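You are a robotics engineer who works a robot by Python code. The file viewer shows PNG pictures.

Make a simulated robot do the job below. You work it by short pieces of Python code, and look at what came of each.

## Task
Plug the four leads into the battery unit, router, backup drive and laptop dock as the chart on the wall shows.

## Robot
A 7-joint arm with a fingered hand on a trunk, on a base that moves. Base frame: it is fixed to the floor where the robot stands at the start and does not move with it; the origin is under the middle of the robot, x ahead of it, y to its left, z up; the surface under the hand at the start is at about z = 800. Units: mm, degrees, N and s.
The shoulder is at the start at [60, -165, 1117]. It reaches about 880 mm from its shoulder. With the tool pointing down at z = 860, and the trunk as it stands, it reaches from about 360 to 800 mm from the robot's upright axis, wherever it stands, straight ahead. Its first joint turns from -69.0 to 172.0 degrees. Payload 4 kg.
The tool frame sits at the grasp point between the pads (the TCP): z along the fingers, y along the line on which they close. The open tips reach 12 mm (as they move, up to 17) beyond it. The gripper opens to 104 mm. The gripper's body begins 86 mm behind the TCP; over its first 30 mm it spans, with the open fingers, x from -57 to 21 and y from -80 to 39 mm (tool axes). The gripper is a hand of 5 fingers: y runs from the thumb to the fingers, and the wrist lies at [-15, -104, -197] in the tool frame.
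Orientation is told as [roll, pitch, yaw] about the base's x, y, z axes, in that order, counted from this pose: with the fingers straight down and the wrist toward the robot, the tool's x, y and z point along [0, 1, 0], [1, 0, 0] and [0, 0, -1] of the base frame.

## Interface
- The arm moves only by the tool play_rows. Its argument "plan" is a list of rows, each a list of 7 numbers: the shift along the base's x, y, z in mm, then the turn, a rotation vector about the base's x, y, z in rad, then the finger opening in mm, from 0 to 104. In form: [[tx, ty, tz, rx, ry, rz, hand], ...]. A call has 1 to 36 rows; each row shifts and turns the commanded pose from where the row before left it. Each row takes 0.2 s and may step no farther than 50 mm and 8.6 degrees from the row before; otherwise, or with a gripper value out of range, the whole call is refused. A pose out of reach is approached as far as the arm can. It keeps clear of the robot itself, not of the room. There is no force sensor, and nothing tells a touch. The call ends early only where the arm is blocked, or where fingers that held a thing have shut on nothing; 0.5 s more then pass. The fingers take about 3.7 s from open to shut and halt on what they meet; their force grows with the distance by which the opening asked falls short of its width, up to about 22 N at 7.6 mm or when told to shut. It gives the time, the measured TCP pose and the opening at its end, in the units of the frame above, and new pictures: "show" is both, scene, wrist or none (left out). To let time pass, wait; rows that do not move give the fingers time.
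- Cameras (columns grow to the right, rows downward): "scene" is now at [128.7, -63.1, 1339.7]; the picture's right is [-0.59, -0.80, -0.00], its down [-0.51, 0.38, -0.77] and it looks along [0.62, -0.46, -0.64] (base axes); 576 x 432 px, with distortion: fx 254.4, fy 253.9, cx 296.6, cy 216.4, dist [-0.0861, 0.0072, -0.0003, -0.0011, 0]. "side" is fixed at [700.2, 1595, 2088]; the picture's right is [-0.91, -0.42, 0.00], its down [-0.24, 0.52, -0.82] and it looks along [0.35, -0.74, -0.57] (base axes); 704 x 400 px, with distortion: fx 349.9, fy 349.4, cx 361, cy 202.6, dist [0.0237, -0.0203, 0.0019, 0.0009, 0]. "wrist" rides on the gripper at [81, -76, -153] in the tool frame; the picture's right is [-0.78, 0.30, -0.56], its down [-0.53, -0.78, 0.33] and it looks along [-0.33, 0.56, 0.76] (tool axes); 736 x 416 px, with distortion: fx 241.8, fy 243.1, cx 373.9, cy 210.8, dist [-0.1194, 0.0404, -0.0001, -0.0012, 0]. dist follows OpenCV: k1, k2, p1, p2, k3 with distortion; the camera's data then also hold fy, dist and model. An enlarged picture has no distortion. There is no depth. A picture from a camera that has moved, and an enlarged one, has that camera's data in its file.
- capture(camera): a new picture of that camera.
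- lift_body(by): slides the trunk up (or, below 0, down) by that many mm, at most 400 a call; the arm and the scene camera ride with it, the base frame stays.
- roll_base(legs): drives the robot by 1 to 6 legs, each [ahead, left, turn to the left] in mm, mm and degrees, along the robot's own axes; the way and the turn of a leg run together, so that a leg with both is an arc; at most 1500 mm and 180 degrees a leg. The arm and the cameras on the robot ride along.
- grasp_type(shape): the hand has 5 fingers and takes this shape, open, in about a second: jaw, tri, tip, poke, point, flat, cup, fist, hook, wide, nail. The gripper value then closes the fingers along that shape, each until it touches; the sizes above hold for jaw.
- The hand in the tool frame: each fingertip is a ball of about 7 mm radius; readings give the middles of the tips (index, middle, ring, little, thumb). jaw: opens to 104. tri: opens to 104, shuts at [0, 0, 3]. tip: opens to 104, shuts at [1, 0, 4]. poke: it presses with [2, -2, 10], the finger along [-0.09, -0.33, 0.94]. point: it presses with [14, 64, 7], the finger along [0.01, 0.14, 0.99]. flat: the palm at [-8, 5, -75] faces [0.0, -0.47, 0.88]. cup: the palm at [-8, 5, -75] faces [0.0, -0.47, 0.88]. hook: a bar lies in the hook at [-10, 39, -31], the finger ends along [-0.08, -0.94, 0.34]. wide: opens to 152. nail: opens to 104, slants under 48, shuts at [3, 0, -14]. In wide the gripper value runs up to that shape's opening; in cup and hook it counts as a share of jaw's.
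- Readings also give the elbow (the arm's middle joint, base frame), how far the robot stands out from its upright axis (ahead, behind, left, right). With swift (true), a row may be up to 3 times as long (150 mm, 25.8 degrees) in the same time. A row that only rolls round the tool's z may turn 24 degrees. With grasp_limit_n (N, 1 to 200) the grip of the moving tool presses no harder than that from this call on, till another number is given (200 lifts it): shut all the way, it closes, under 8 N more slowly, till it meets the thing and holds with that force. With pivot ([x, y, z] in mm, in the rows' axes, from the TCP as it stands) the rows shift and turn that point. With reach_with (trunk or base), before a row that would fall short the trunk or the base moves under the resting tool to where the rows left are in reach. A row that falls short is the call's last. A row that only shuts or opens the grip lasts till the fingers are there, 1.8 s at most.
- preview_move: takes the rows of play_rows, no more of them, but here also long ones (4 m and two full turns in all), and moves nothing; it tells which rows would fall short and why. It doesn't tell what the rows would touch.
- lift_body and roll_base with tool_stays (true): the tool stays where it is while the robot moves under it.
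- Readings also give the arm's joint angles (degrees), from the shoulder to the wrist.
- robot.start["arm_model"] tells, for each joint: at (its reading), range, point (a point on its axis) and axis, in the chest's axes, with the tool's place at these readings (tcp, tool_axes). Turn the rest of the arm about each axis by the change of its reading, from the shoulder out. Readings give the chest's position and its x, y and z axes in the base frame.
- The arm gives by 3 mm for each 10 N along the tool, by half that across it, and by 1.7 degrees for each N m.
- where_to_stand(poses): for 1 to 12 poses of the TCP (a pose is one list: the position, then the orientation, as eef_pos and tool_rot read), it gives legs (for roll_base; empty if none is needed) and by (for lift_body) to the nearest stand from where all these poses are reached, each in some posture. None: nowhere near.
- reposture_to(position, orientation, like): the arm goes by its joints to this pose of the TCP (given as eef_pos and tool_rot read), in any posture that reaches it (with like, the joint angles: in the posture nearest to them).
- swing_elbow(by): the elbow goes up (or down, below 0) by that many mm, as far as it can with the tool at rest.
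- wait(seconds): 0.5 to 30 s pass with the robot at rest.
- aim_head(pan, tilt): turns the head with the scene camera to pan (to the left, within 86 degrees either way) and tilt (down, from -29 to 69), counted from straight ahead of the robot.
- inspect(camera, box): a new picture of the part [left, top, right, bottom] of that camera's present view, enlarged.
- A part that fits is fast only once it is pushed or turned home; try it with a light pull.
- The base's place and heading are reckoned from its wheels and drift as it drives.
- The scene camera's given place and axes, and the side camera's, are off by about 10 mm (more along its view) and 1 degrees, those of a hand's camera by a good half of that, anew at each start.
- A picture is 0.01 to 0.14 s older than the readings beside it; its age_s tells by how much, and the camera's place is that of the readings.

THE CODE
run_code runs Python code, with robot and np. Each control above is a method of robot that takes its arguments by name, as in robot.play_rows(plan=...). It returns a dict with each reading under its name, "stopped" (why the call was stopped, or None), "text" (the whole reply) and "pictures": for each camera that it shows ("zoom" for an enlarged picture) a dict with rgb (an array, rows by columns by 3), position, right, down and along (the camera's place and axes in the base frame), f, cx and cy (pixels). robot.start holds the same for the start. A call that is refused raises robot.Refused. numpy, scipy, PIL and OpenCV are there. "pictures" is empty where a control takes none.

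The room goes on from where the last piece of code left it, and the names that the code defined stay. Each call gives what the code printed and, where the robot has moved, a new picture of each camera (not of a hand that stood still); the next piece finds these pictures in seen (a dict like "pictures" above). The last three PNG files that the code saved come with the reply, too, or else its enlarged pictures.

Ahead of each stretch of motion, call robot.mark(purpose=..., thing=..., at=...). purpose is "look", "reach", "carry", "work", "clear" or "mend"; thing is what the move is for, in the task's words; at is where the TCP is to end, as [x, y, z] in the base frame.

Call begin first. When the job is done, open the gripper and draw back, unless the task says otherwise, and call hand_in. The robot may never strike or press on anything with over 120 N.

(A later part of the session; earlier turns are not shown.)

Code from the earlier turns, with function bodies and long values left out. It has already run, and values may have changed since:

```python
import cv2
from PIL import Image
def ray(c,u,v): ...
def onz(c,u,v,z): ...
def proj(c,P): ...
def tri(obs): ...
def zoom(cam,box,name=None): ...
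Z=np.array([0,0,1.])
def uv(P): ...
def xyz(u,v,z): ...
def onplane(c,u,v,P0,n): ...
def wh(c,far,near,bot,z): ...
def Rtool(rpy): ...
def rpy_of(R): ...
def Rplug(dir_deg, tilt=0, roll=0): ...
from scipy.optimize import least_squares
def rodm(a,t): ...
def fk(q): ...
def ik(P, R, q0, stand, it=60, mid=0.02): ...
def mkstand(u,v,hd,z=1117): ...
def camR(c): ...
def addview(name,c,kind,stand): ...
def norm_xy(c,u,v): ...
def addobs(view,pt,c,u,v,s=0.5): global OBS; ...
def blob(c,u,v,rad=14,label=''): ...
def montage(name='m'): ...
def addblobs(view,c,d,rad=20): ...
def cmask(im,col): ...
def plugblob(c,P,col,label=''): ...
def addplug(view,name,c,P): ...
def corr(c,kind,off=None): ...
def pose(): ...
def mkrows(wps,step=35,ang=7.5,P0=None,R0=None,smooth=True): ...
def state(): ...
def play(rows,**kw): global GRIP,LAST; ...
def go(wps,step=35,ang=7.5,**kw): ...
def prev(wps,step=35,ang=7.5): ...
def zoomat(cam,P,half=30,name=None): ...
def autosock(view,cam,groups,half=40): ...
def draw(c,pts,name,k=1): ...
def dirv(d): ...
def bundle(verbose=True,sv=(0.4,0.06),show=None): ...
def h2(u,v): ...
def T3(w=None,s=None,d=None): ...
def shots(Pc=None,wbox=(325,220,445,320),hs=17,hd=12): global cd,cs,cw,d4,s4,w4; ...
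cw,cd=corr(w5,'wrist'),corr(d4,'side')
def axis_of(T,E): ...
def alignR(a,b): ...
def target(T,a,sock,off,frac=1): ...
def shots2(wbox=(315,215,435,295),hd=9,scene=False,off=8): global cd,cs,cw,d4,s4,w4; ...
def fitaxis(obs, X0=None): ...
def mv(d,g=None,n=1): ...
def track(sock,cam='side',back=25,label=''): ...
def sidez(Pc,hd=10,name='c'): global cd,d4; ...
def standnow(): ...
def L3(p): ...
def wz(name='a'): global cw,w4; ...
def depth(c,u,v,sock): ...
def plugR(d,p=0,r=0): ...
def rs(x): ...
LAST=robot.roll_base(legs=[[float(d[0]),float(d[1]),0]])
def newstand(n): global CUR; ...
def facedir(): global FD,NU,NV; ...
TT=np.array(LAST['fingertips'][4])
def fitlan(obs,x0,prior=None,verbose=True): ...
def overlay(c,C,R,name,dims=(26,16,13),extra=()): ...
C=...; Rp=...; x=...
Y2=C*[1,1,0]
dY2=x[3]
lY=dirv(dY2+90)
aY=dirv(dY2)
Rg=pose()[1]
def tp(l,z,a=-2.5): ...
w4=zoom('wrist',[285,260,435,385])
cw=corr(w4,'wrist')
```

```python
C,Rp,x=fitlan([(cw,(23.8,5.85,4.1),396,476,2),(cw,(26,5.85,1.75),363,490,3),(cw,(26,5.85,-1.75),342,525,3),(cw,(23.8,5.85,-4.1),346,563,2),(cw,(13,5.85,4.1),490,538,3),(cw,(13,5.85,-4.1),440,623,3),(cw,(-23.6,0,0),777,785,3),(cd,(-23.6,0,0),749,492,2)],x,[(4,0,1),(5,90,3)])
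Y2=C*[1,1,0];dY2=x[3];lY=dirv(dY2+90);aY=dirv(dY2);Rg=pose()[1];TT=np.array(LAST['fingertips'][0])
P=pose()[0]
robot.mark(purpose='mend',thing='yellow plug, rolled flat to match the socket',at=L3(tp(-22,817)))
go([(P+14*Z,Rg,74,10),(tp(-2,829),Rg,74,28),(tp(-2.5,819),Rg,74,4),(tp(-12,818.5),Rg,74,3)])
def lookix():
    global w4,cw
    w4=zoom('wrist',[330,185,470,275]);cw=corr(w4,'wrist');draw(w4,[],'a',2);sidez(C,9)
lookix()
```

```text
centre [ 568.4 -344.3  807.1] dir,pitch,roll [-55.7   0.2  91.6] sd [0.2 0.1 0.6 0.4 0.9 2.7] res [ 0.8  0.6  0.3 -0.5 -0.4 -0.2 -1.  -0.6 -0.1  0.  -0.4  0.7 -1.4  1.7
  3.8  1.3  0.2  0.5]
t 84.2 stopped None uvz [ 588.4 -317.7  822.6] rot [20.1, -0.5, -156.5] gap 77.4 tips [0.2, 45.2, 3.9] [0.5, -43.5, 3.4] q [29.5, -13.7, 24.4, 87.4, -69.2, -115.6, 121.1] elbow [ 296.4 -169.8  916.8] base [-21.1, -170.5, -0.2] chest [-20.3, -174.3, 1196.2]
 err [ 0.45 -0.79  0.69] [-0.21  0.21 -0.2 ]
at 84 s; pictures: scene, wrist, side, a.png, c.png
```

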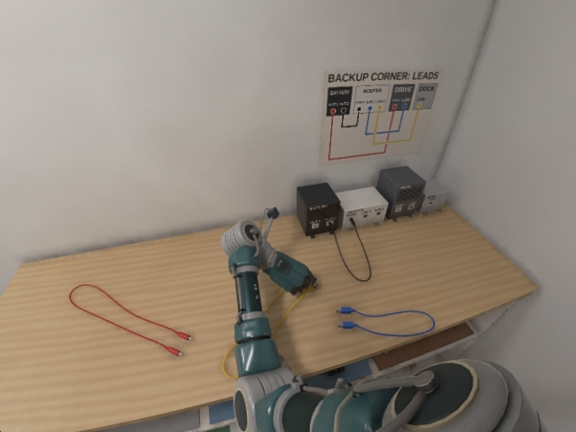

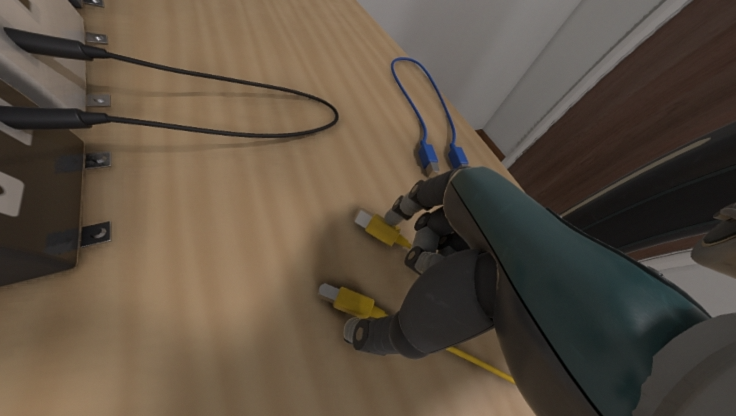

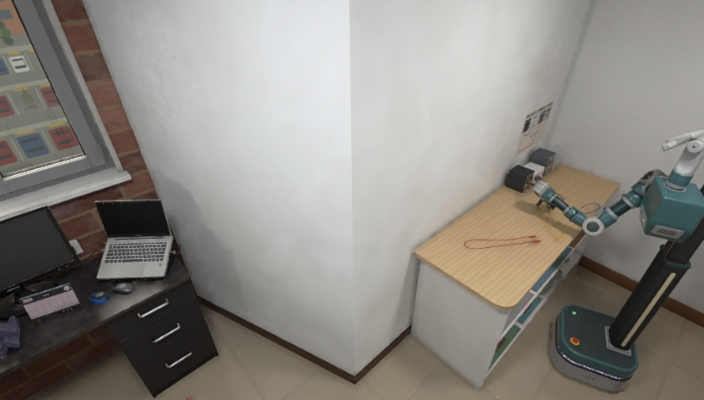

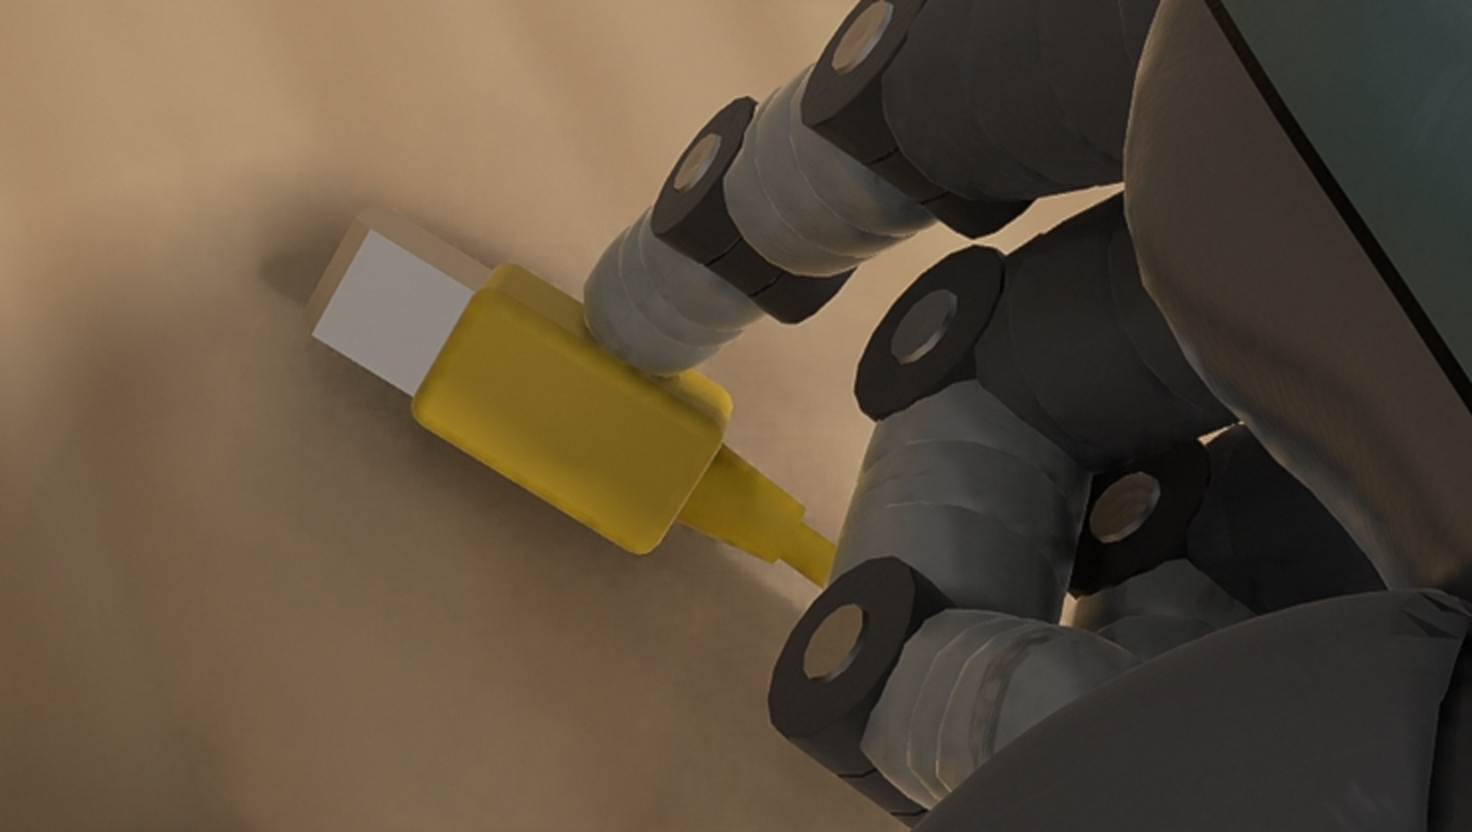

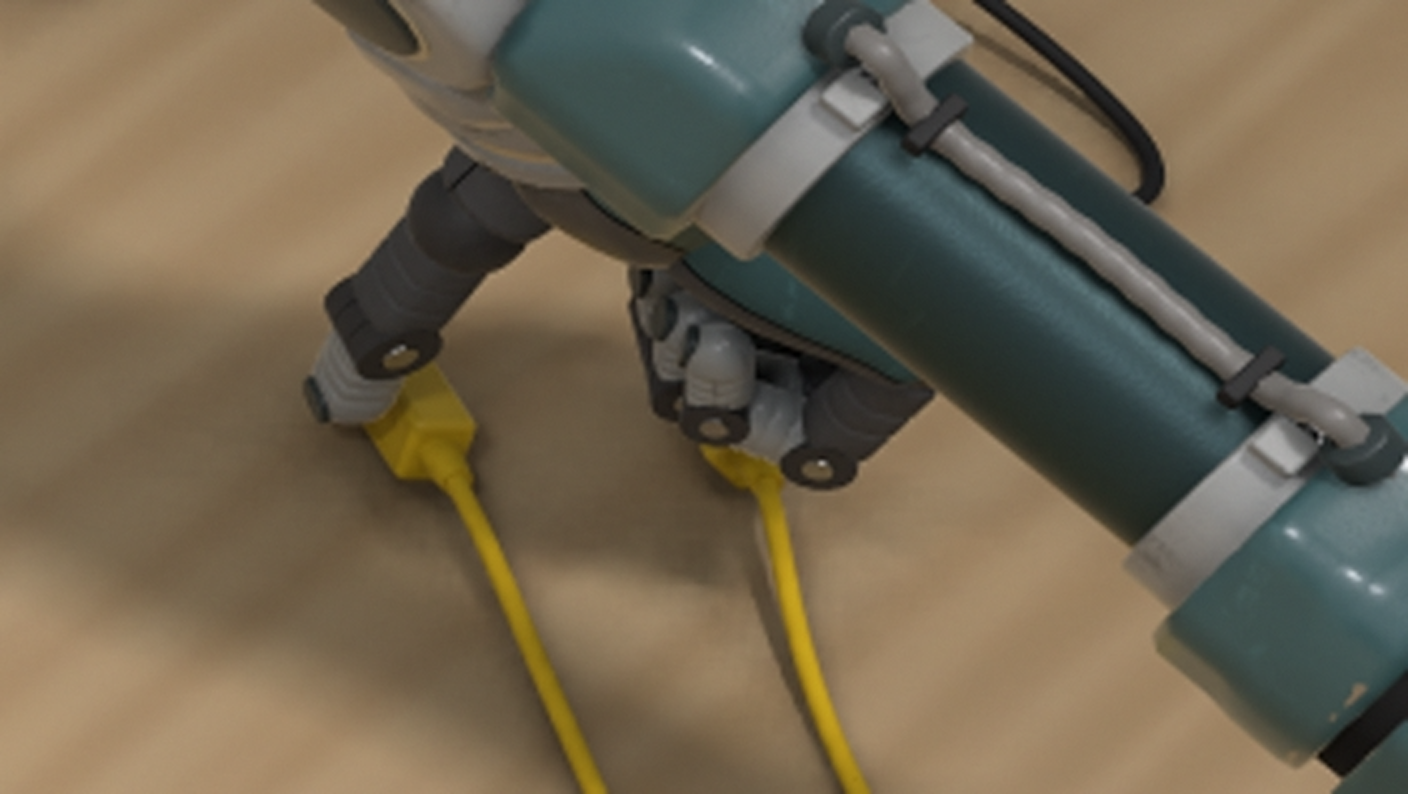

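```python
play(mv(-0.3*Z,80)+mv(-0.5*Z,86)+mv(-0.8*Z,92)+mv(-1*Z,98)+mv(-1.2*Z,102)+mv(-0.5*Z,102))
w4=zoom('wrist',[270,185,490,345]);cw=corr(w4,'wrist');draw(w4,[],'a',2);sidez(C,9)
```

```text
t 86.2 stopped None uvz [ 588.4 -317.2  817. ] rot [20.1, -0.2, -156.3] gap 96.2 tips [-0.1, 59.0, 2.7] [0.1, -59.4, 1.7] q [29.2, -13.8, 24.7, 87.2, -68.8, -115.0, 121.6] elbow [ 293.6 -170.7  916.3] base [-21.1, -170.5, -0.2] chest [-19.8, -174.5, 1196.2]
at 86 s; pictures: scene, wrist, side, a.png, c.png
```

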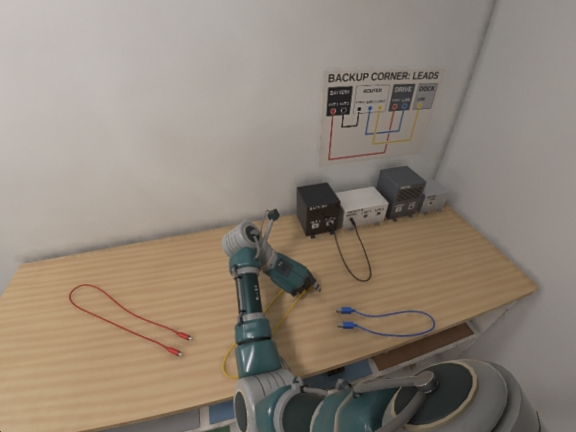

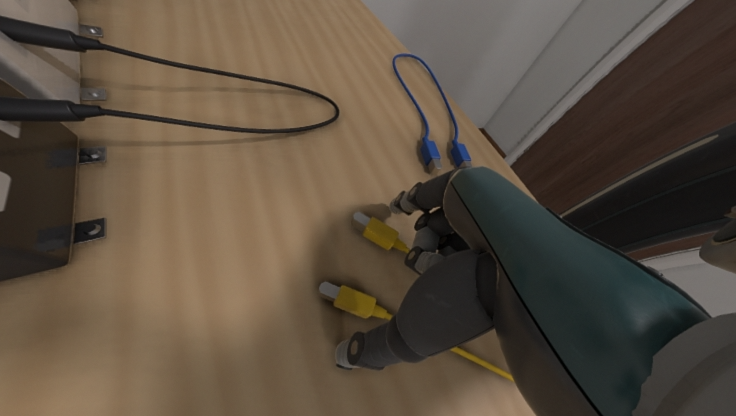

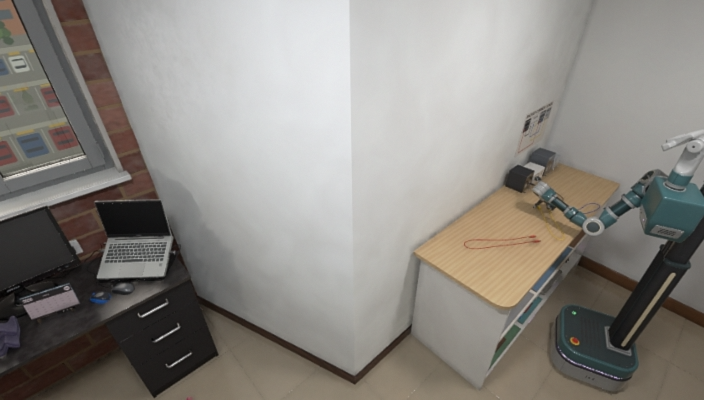

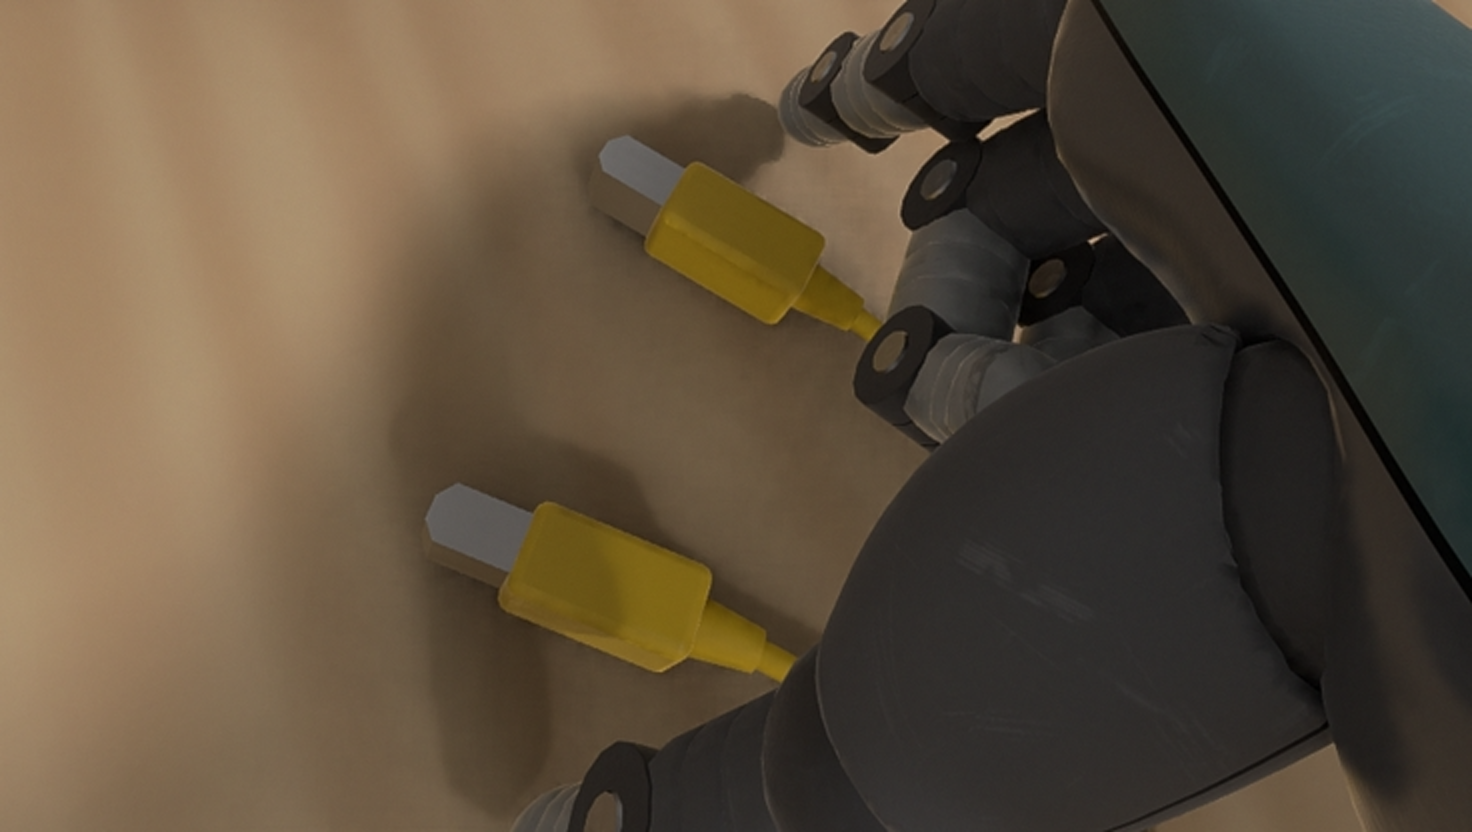

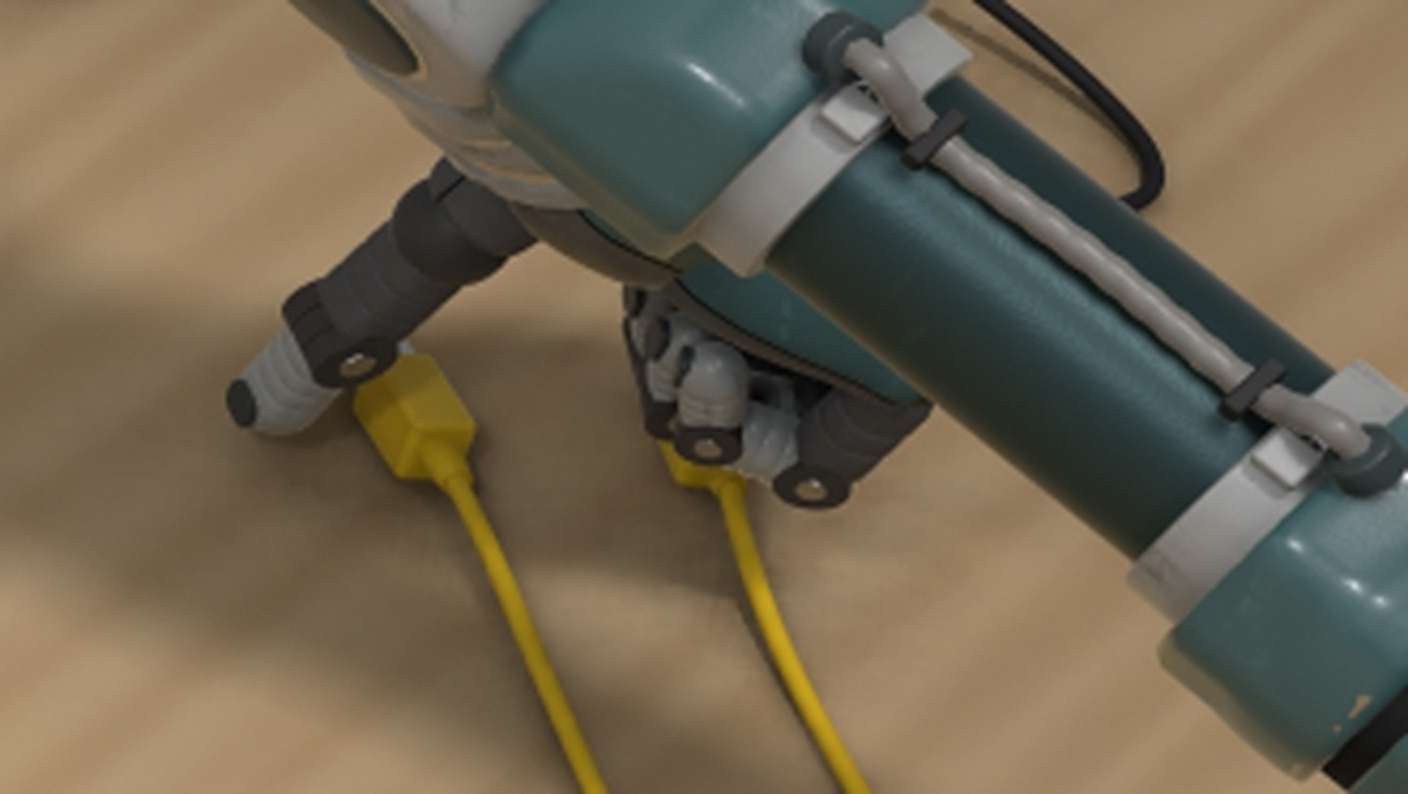

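```python
C,Rp,x=fitlan([(cw,(23.8,5.85,4.1),628,135,2),(cw,(26,5.85,1.75),609,139,3),(cw,(26,5.85,-1.75),598,153,3),(cw,(23.8,5.85,-4.1),601,171,2),(cw,(13,5.85,4.1),685,169,3),(cw,(13,5.85,-4.1),662,205,3),(cw,(23.8,-5.85,-4.1),594,207,3),(cw,(-23.6,0,0),857,316,2),(cd,(-23.6,0,0),733,491,2)],x,[(4,0,1),(5,90,3),(2,807.2,0.5)])
Y2=C*[1,1,0];dY2=x[3];lY=dirv(dY2+90);aY=dirv(dY2)
P,R=pose();Rg=Rplug(dY2+2,20);TT=np.array([0.7,9.3,4])
go([(P+20*Z,R,102,12),(tp(-2.5,835),Rg,102,18)])
LAST=robot.grasp_type(shape='tip');GRIP=104
play(mv(0*Z,4,n=2));print(LAST['fingertips'])
def lookp(box=[310,215,450,315]):
    global w4,cw
    w4=zoom('wrist',box);cw=corr(w4,'wrist');draw(w4,[],'a',2);sidez(C,9)
lookp()
```

```text
centre [ 568.6 -342.7  807.8] dir,pitch,roll [-56.   -1.4  90.2] sd [0.2 0.2 0.4 0.6 0.8 2.1] res [-0.1  0.2  0.  -0.2  0.   0.1  0.6 -0.2 -0.4  0.1 -0.9  0.2 -1.  -0.9
 -0.8  2.1  2.5  0.5 -1.4  0.1  1.2]
t 87.7 stopped None uvz [ 571.4 -334.7  839.6] rot [19.7, 0.2, -164.6] gap 95.8 tips [0.3, 57.1, 3.5] [0.1, -59.4, 1.7] q [33.1, -17.3, 32.7, 90.4, -76.3, -115.3, 120.3] elbow [ 300.6 -152.1  933.6] base [-21.1, -170.5, -0.2] chest [-19.8, -174.5, 1196.4]
 err [-0.1   0.17  1.08] [0.36 0.01 0.12]
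t 94.4 stopped None uvz [ 571.5 -334.8  839.7] rot [19.8, 0.2, -164.6] gap 60.5 tips [0.1, 54.1, 4.1] [1.4, -18.0, 3.5] q [33.1, -17.3, 32.7, 90.3, -76.4, -115.3, 120.4] elbow [ 300.6 -152.1  933.6] base [-21.1, -170.5, -0.2] chest [-19.8, -174.5, 1196.4]
[[0.1, 54.1, 4.1], [-8.2, -4.3, -47.7], [-25.1, -7.5, -54.8], [-36.5, -8.5, -62.5], [1.4, -18.0, 3.5]]
at 95 s; pictures: scene, wrist, side, a.png, c.png
```

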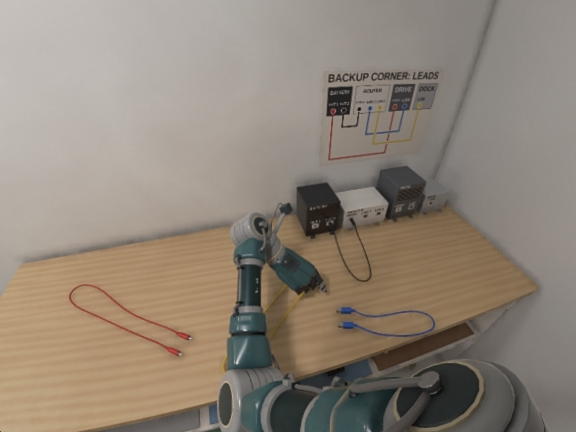

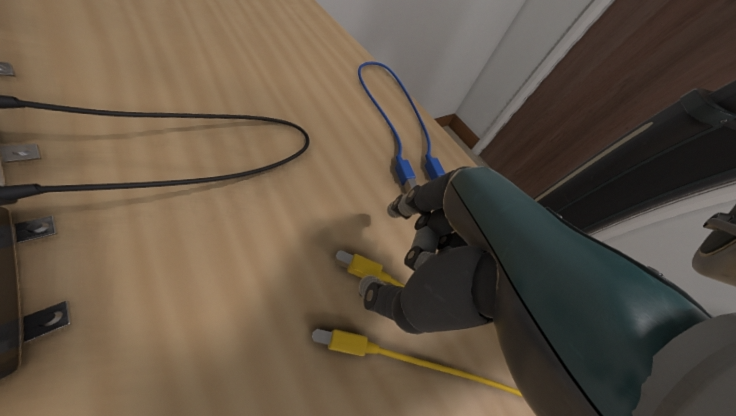

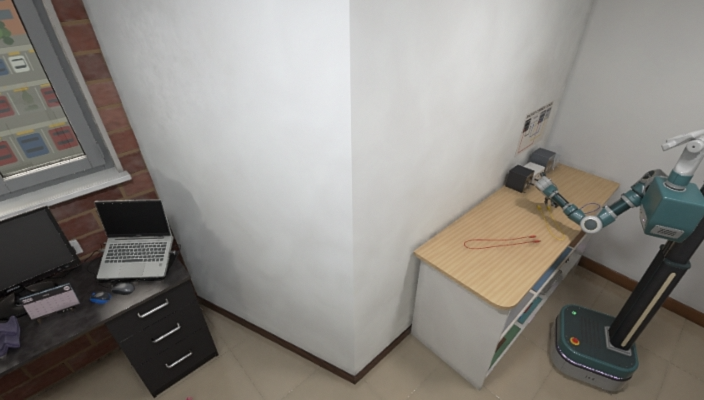

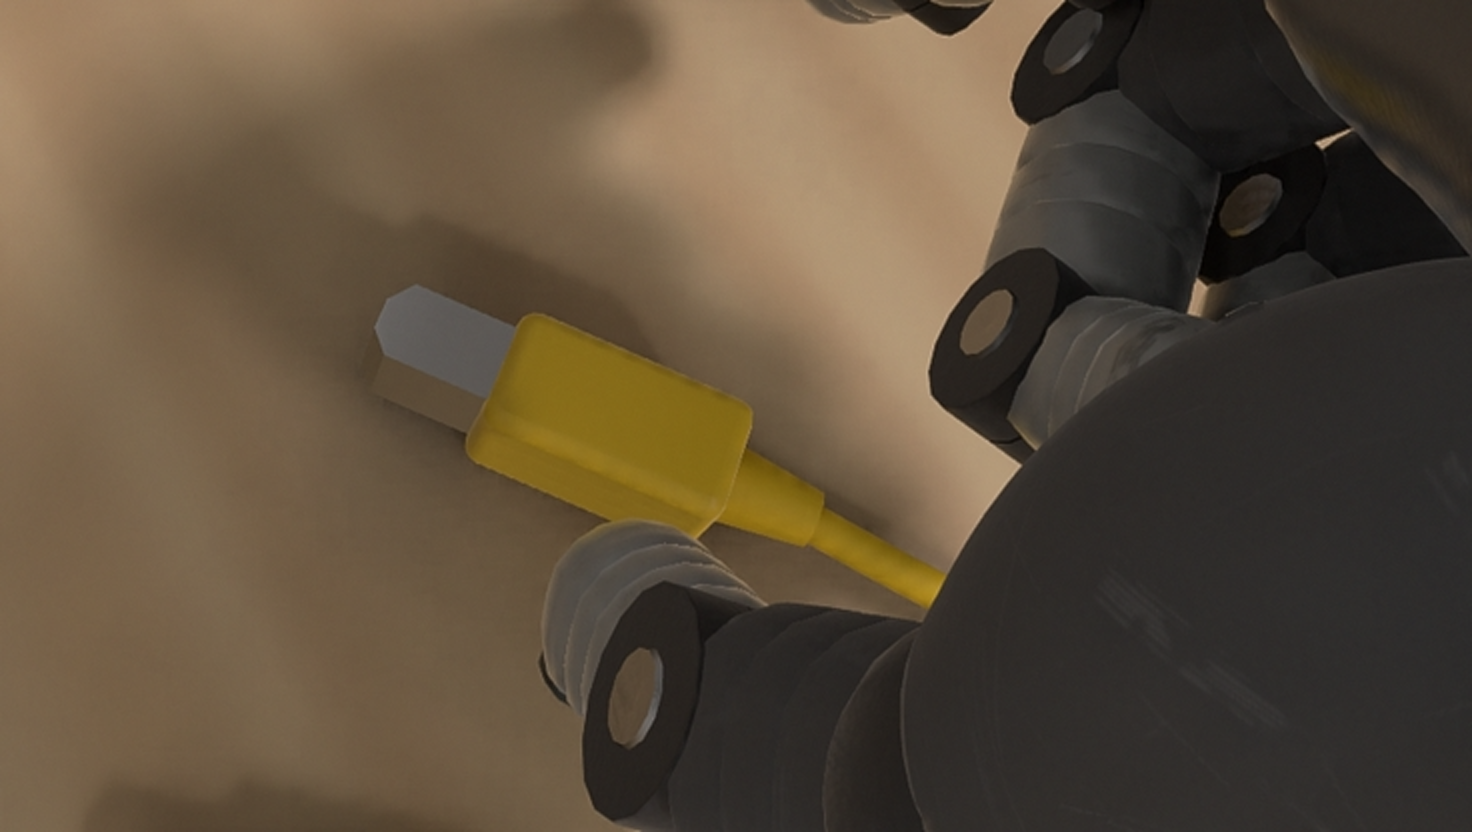

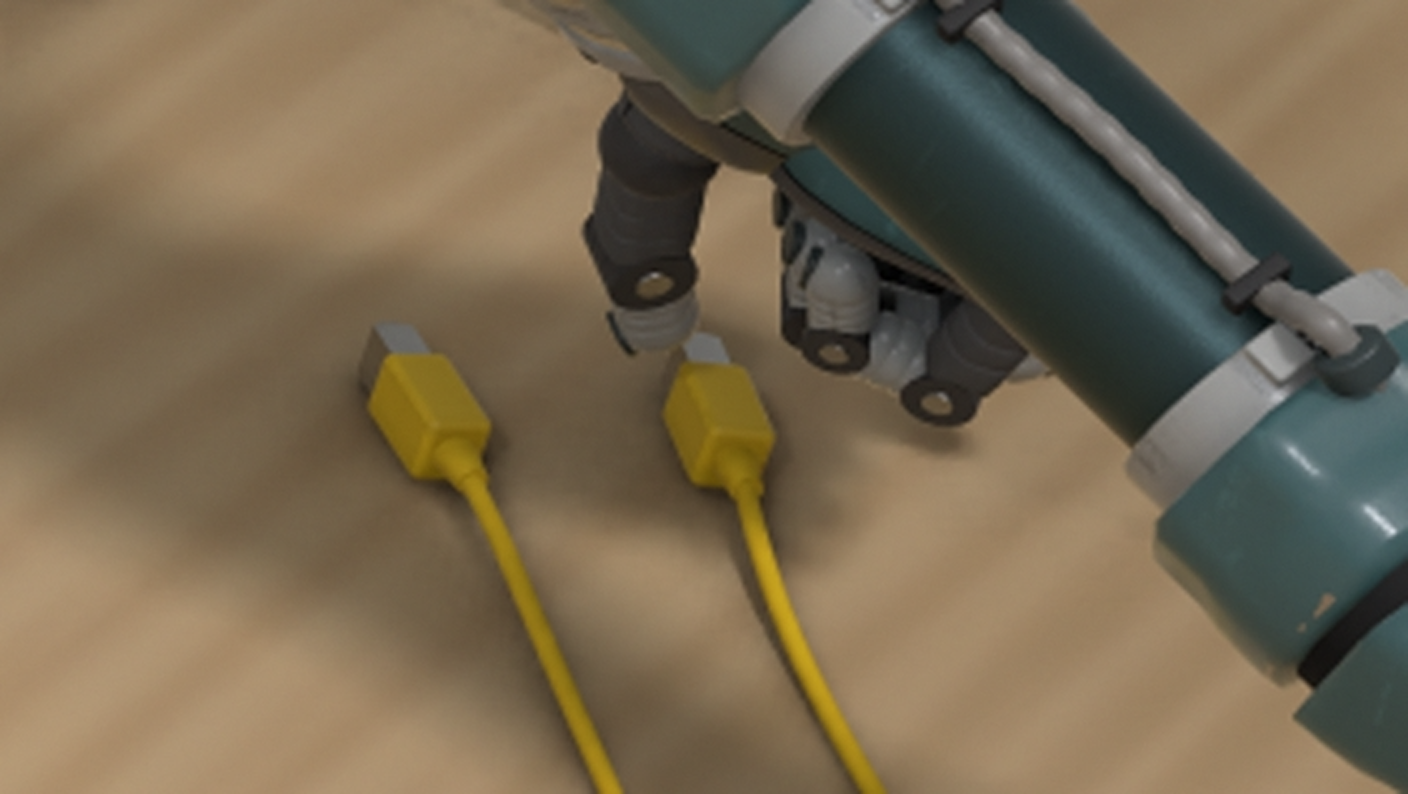

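```python
print(LAST['text'])
LAST=robot.wait(seconds=0.5);state()
```

```text
t: 94.4
eef_pos: [416.3, -515.2, 839.7]
tool_rot: [19.8, 0.2, -164.6]
finger_gap: 60.5
shape: tip
fingertips: [[0.1, 54.1, 4.1], [-8.2, -4.3, -47.7], [-25.1, -7.5, -54.8], [-36.5, -8.5, -62.5], [1.4, -18.0, 3.5]]
joint angles: [33.1, -17.3, 32.7, 90.3, -76.4, -115.3, 120.4]
elbow: [227.4, -248.5, 933.6]
joints allow a turn about the tool's z of: [80.0, 0.0]
trunk travel left (down, up): [-693.0, 217.0]
robot x, y, heading: [-21.1, -170.5, -0.2]
stands out: [583.0, 240.0, 240.0, 367.0]
chest position: [-19.8, -174.5, 1196.4]
chest axes: [[1.0, -0.0016, -0.0024], [0.0016, 1.0, 0.0016], [0.0024, -0.0016, 1.0]]
head pan, tilt: [-36.5, 39.5]
t 97.5 stopped None uvz [ 571.5 -334.8  839.7] rot [19.8, 0.2, -164.6] gap 23.2 tips [0.6, 23.9, 4.6] [0.2, -13.2, 2.4] q [33.1, -17.3, 32.7, 90.3, -76.4, -115.3, 120.4] elbow [ 300.6 -152.1  933.6] base [-21.1, -170.5, -0.2] chest [-19.8, -174.5, 1196.4]
at 98 s; pictures: scene, wrist, side
```

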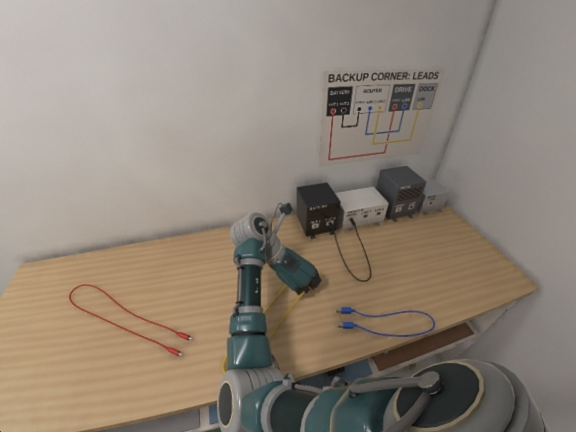

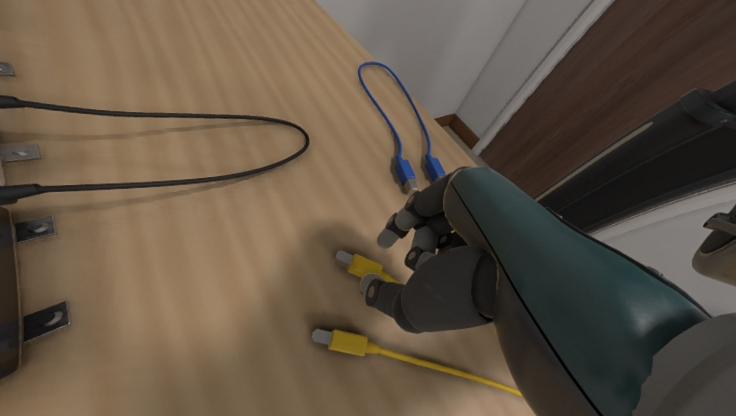

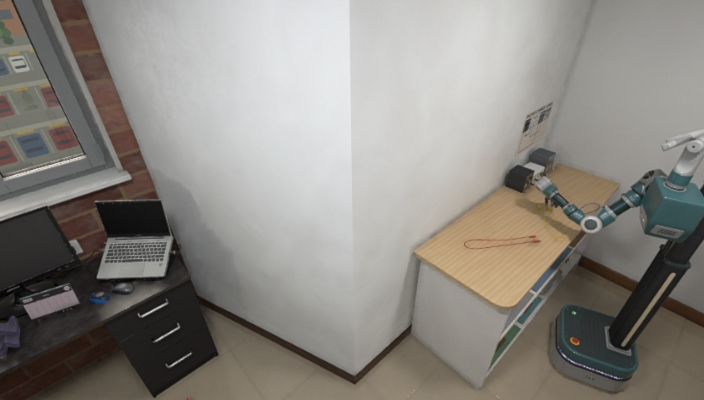

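```python
play(mv(0*Z,30)+mv(0*Z,4));print(LAST['fingertips'])
C,Rp,x=fitlan([(cw,(23.8,5.85,4.1),418,284,2),(cw,(26,5.85,1.75),388,298,3),(cw,(26,5.85,-1.75),374,327,3),(cw,(23.8,5.85,-4.1),384,356,2),(cw,(13,5.85,4.1),516,328,3),(cw,(13,5.85,-4.1),486,399,3),(cw,(23.8,-5.85,-4.1),371,392,3),(cw,(-23.6,0,0),816,518,2),(cd,(-23.6,0,0),749,492,2)],x,[(4,0,1),(5,90,3),(2,807.2,0.5)])
```

```text
t 100.7 stopped None uvz [ 571.5 -334.8  839.7] rot [19.8, 0.2, -164.6] gap 2.1 tips [1.4, 8.4, 4.7] [-0.8, -9.0, 3.3] q [33.1, -17.3, 32.7, 90.3, -76.4, -115.3, 120.4] elbow [ 300.6 -152.1  933.6] base [-21.1, -170.5, -0.2] chest [-19.8, -174.5, 1196.4]
[[1.4, 8.4, 4.7], [-8.1, -3.9, -46.2], [-25.1, -7.5, -54.8], [-36.2, -7.5, -62.0], [-0.8, -9.0, 3.3]]
centre [ 568.6 -343.1  807.7] dir,pitch,roll [-54.6  -0.4  89.8] sd [0.2 0.1 0.4 0.4 0.7 1.5] res [-0.4  0.3 -0.  -0.7 -0.1 -0.2  0.1 -0.  -0.3 -0.3 -0.6  0.1  0.   0.1
 -0.6  2.1  3.9  0.8 -0.4 -0.1  1.1]
at 101 s; pictures: scene, wrist, side
```

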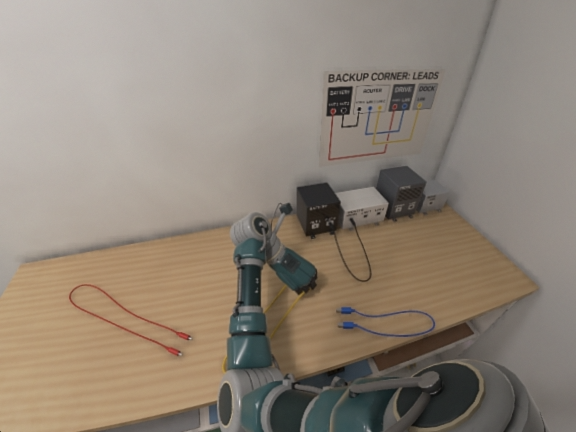

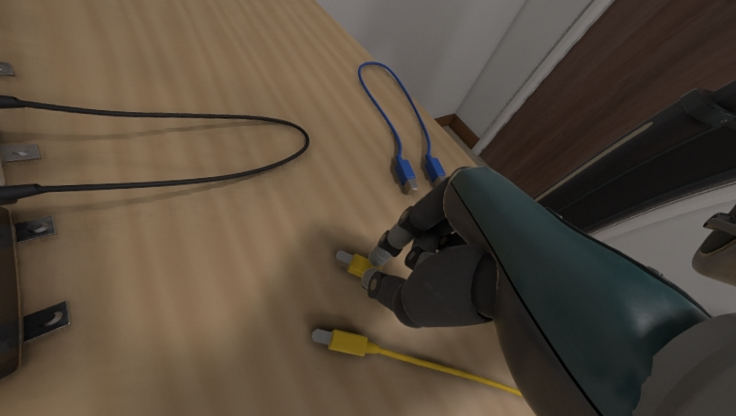

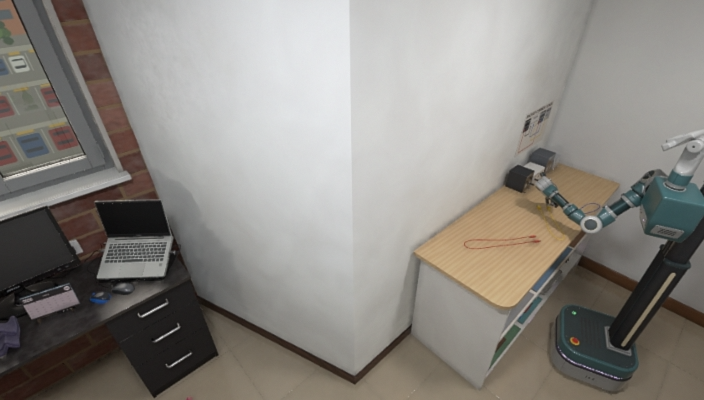

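```python
Y2=C*[1,1,0];dY2=x[3];lY=dirv(dY2+90);aY=dirv(dY2);Rg=pose()[1];TT=np.array([1.0,8.4,4.5])
robot.mark(purpose='work',thing='yellow plug, rolled flat to match the socket',at=L3(tp(-24,819)))
go([(tp(-2.3,825,-1),Rg,4,7),(tp(-2.3,819,-1),Rg,4,3),(tp(-12,818.5,-1),Rg,4,3),(tp(-19,819,-1),Rg,4,3)])
lookp([290,215,480,365])
```

```text
t 104.3 stopped None uvz [ 558.2 -346.   823.9] rot [19.9, 0.1, -164.6] gap 2.9 tips [0.3, 10.2, 3.8] [-1.0, -10.2, 3.7] q [29.3, -16.2, 31.9, 92.2, -73.4, -114.9, 121.1] elbow [ 290.  -163.9  917.4] base [-21.1, -170.5, -0.2] chest [-20.5, -175.3, 1197.9]
 err [0.4  0.36 0.98] [-0.14  0.02 -0.  ]
at 104 s; pictures: scene, wrist, side, a.png, c.png
```

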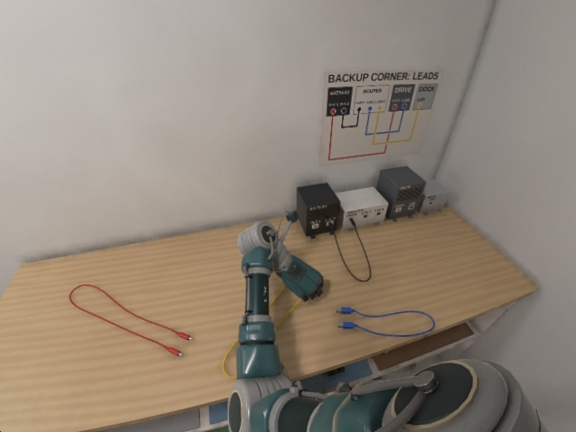

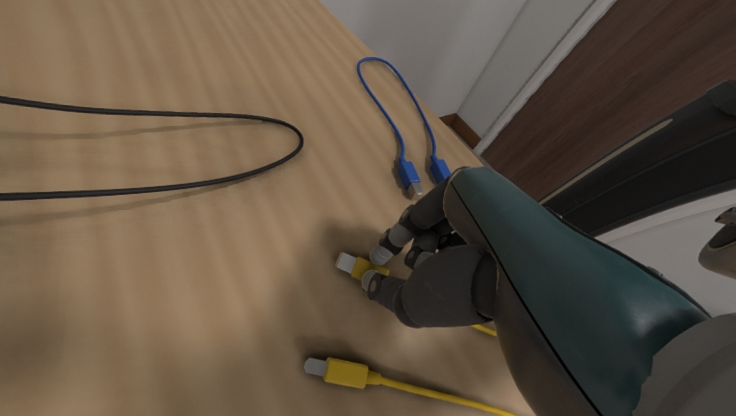

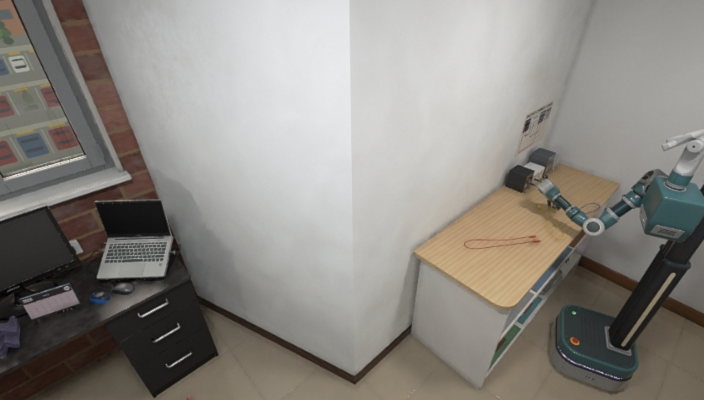

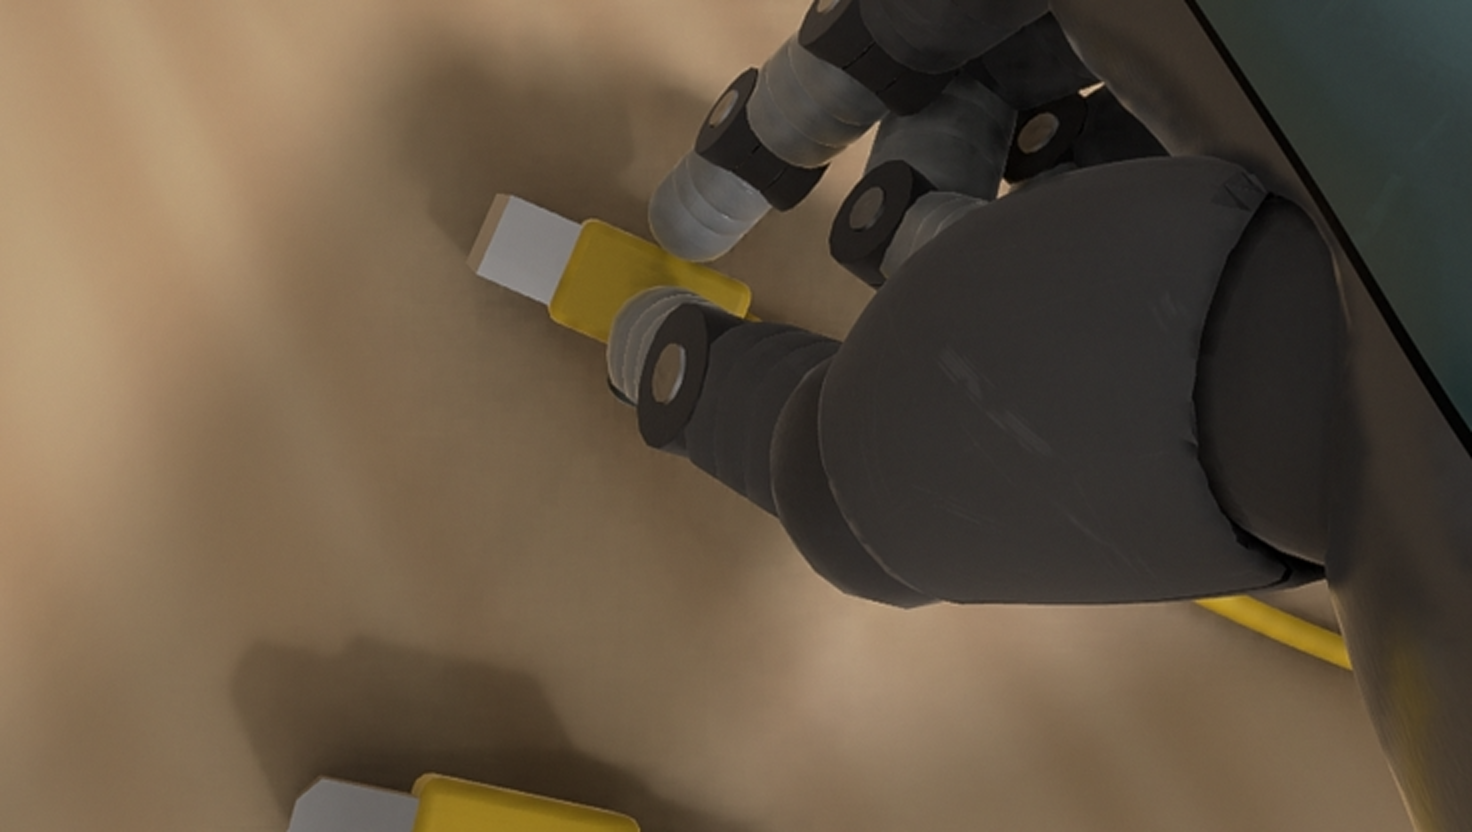

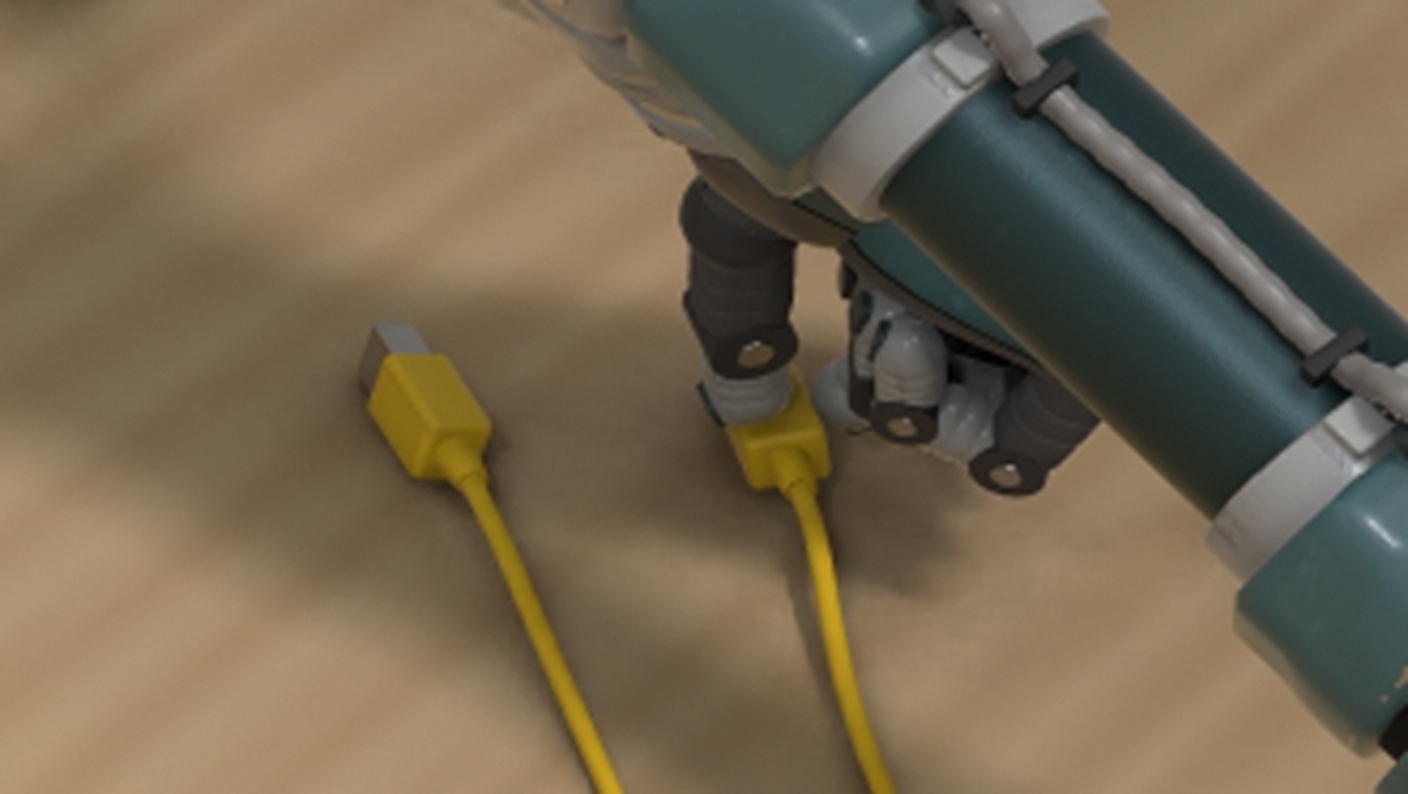

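```python
C2,Rp,x2=fitlan([(cw,(23.8,-5.85,4.1),511,196,2),(cw,(23.8,5.85,4.1),477,273,2),(cw,(13,-5.85,4.1),582,225,3),(cw,(13,5.85,4.1),549,304,3),(cd,(-23.6,0,0),803,491,2)],[560,-350,809,-55,0,-30],[(4,0,2)])
play(mv(-8*lY-1.8*Z,n=3))
lookp([290,215,480,365])
```

```text
centre [ 561.7 -347.6  810. ] dir,pitch,roll [-54.7   0.3  -6.8] sd [0.4 0.3 0.8 1.  1.8 6.2] res [ 0.2 -0.  -0.1 -0.2 -0.2  0.5 -0.1 -0.   0.2 -0.   0.1]
t 105.5 stopped None uvz [ 553.7 -350.5  822.3] rot [19.9, 0.2, -164.5] gap 5.3 tips [1.9, 6.0, 3.1] [1.1, -7.9, 1.7] q [28.3, -16.3, 32.0, 93.8, -73.2, -114.6, 120.3] elbow [ 283.5 -165.9  914.5] base [-21.1, -170.5, -0.2] chest [-20.5, -175.0, 1197.9]
at 105 s; pictures: scene, wrist, side, a.png, c.png
```

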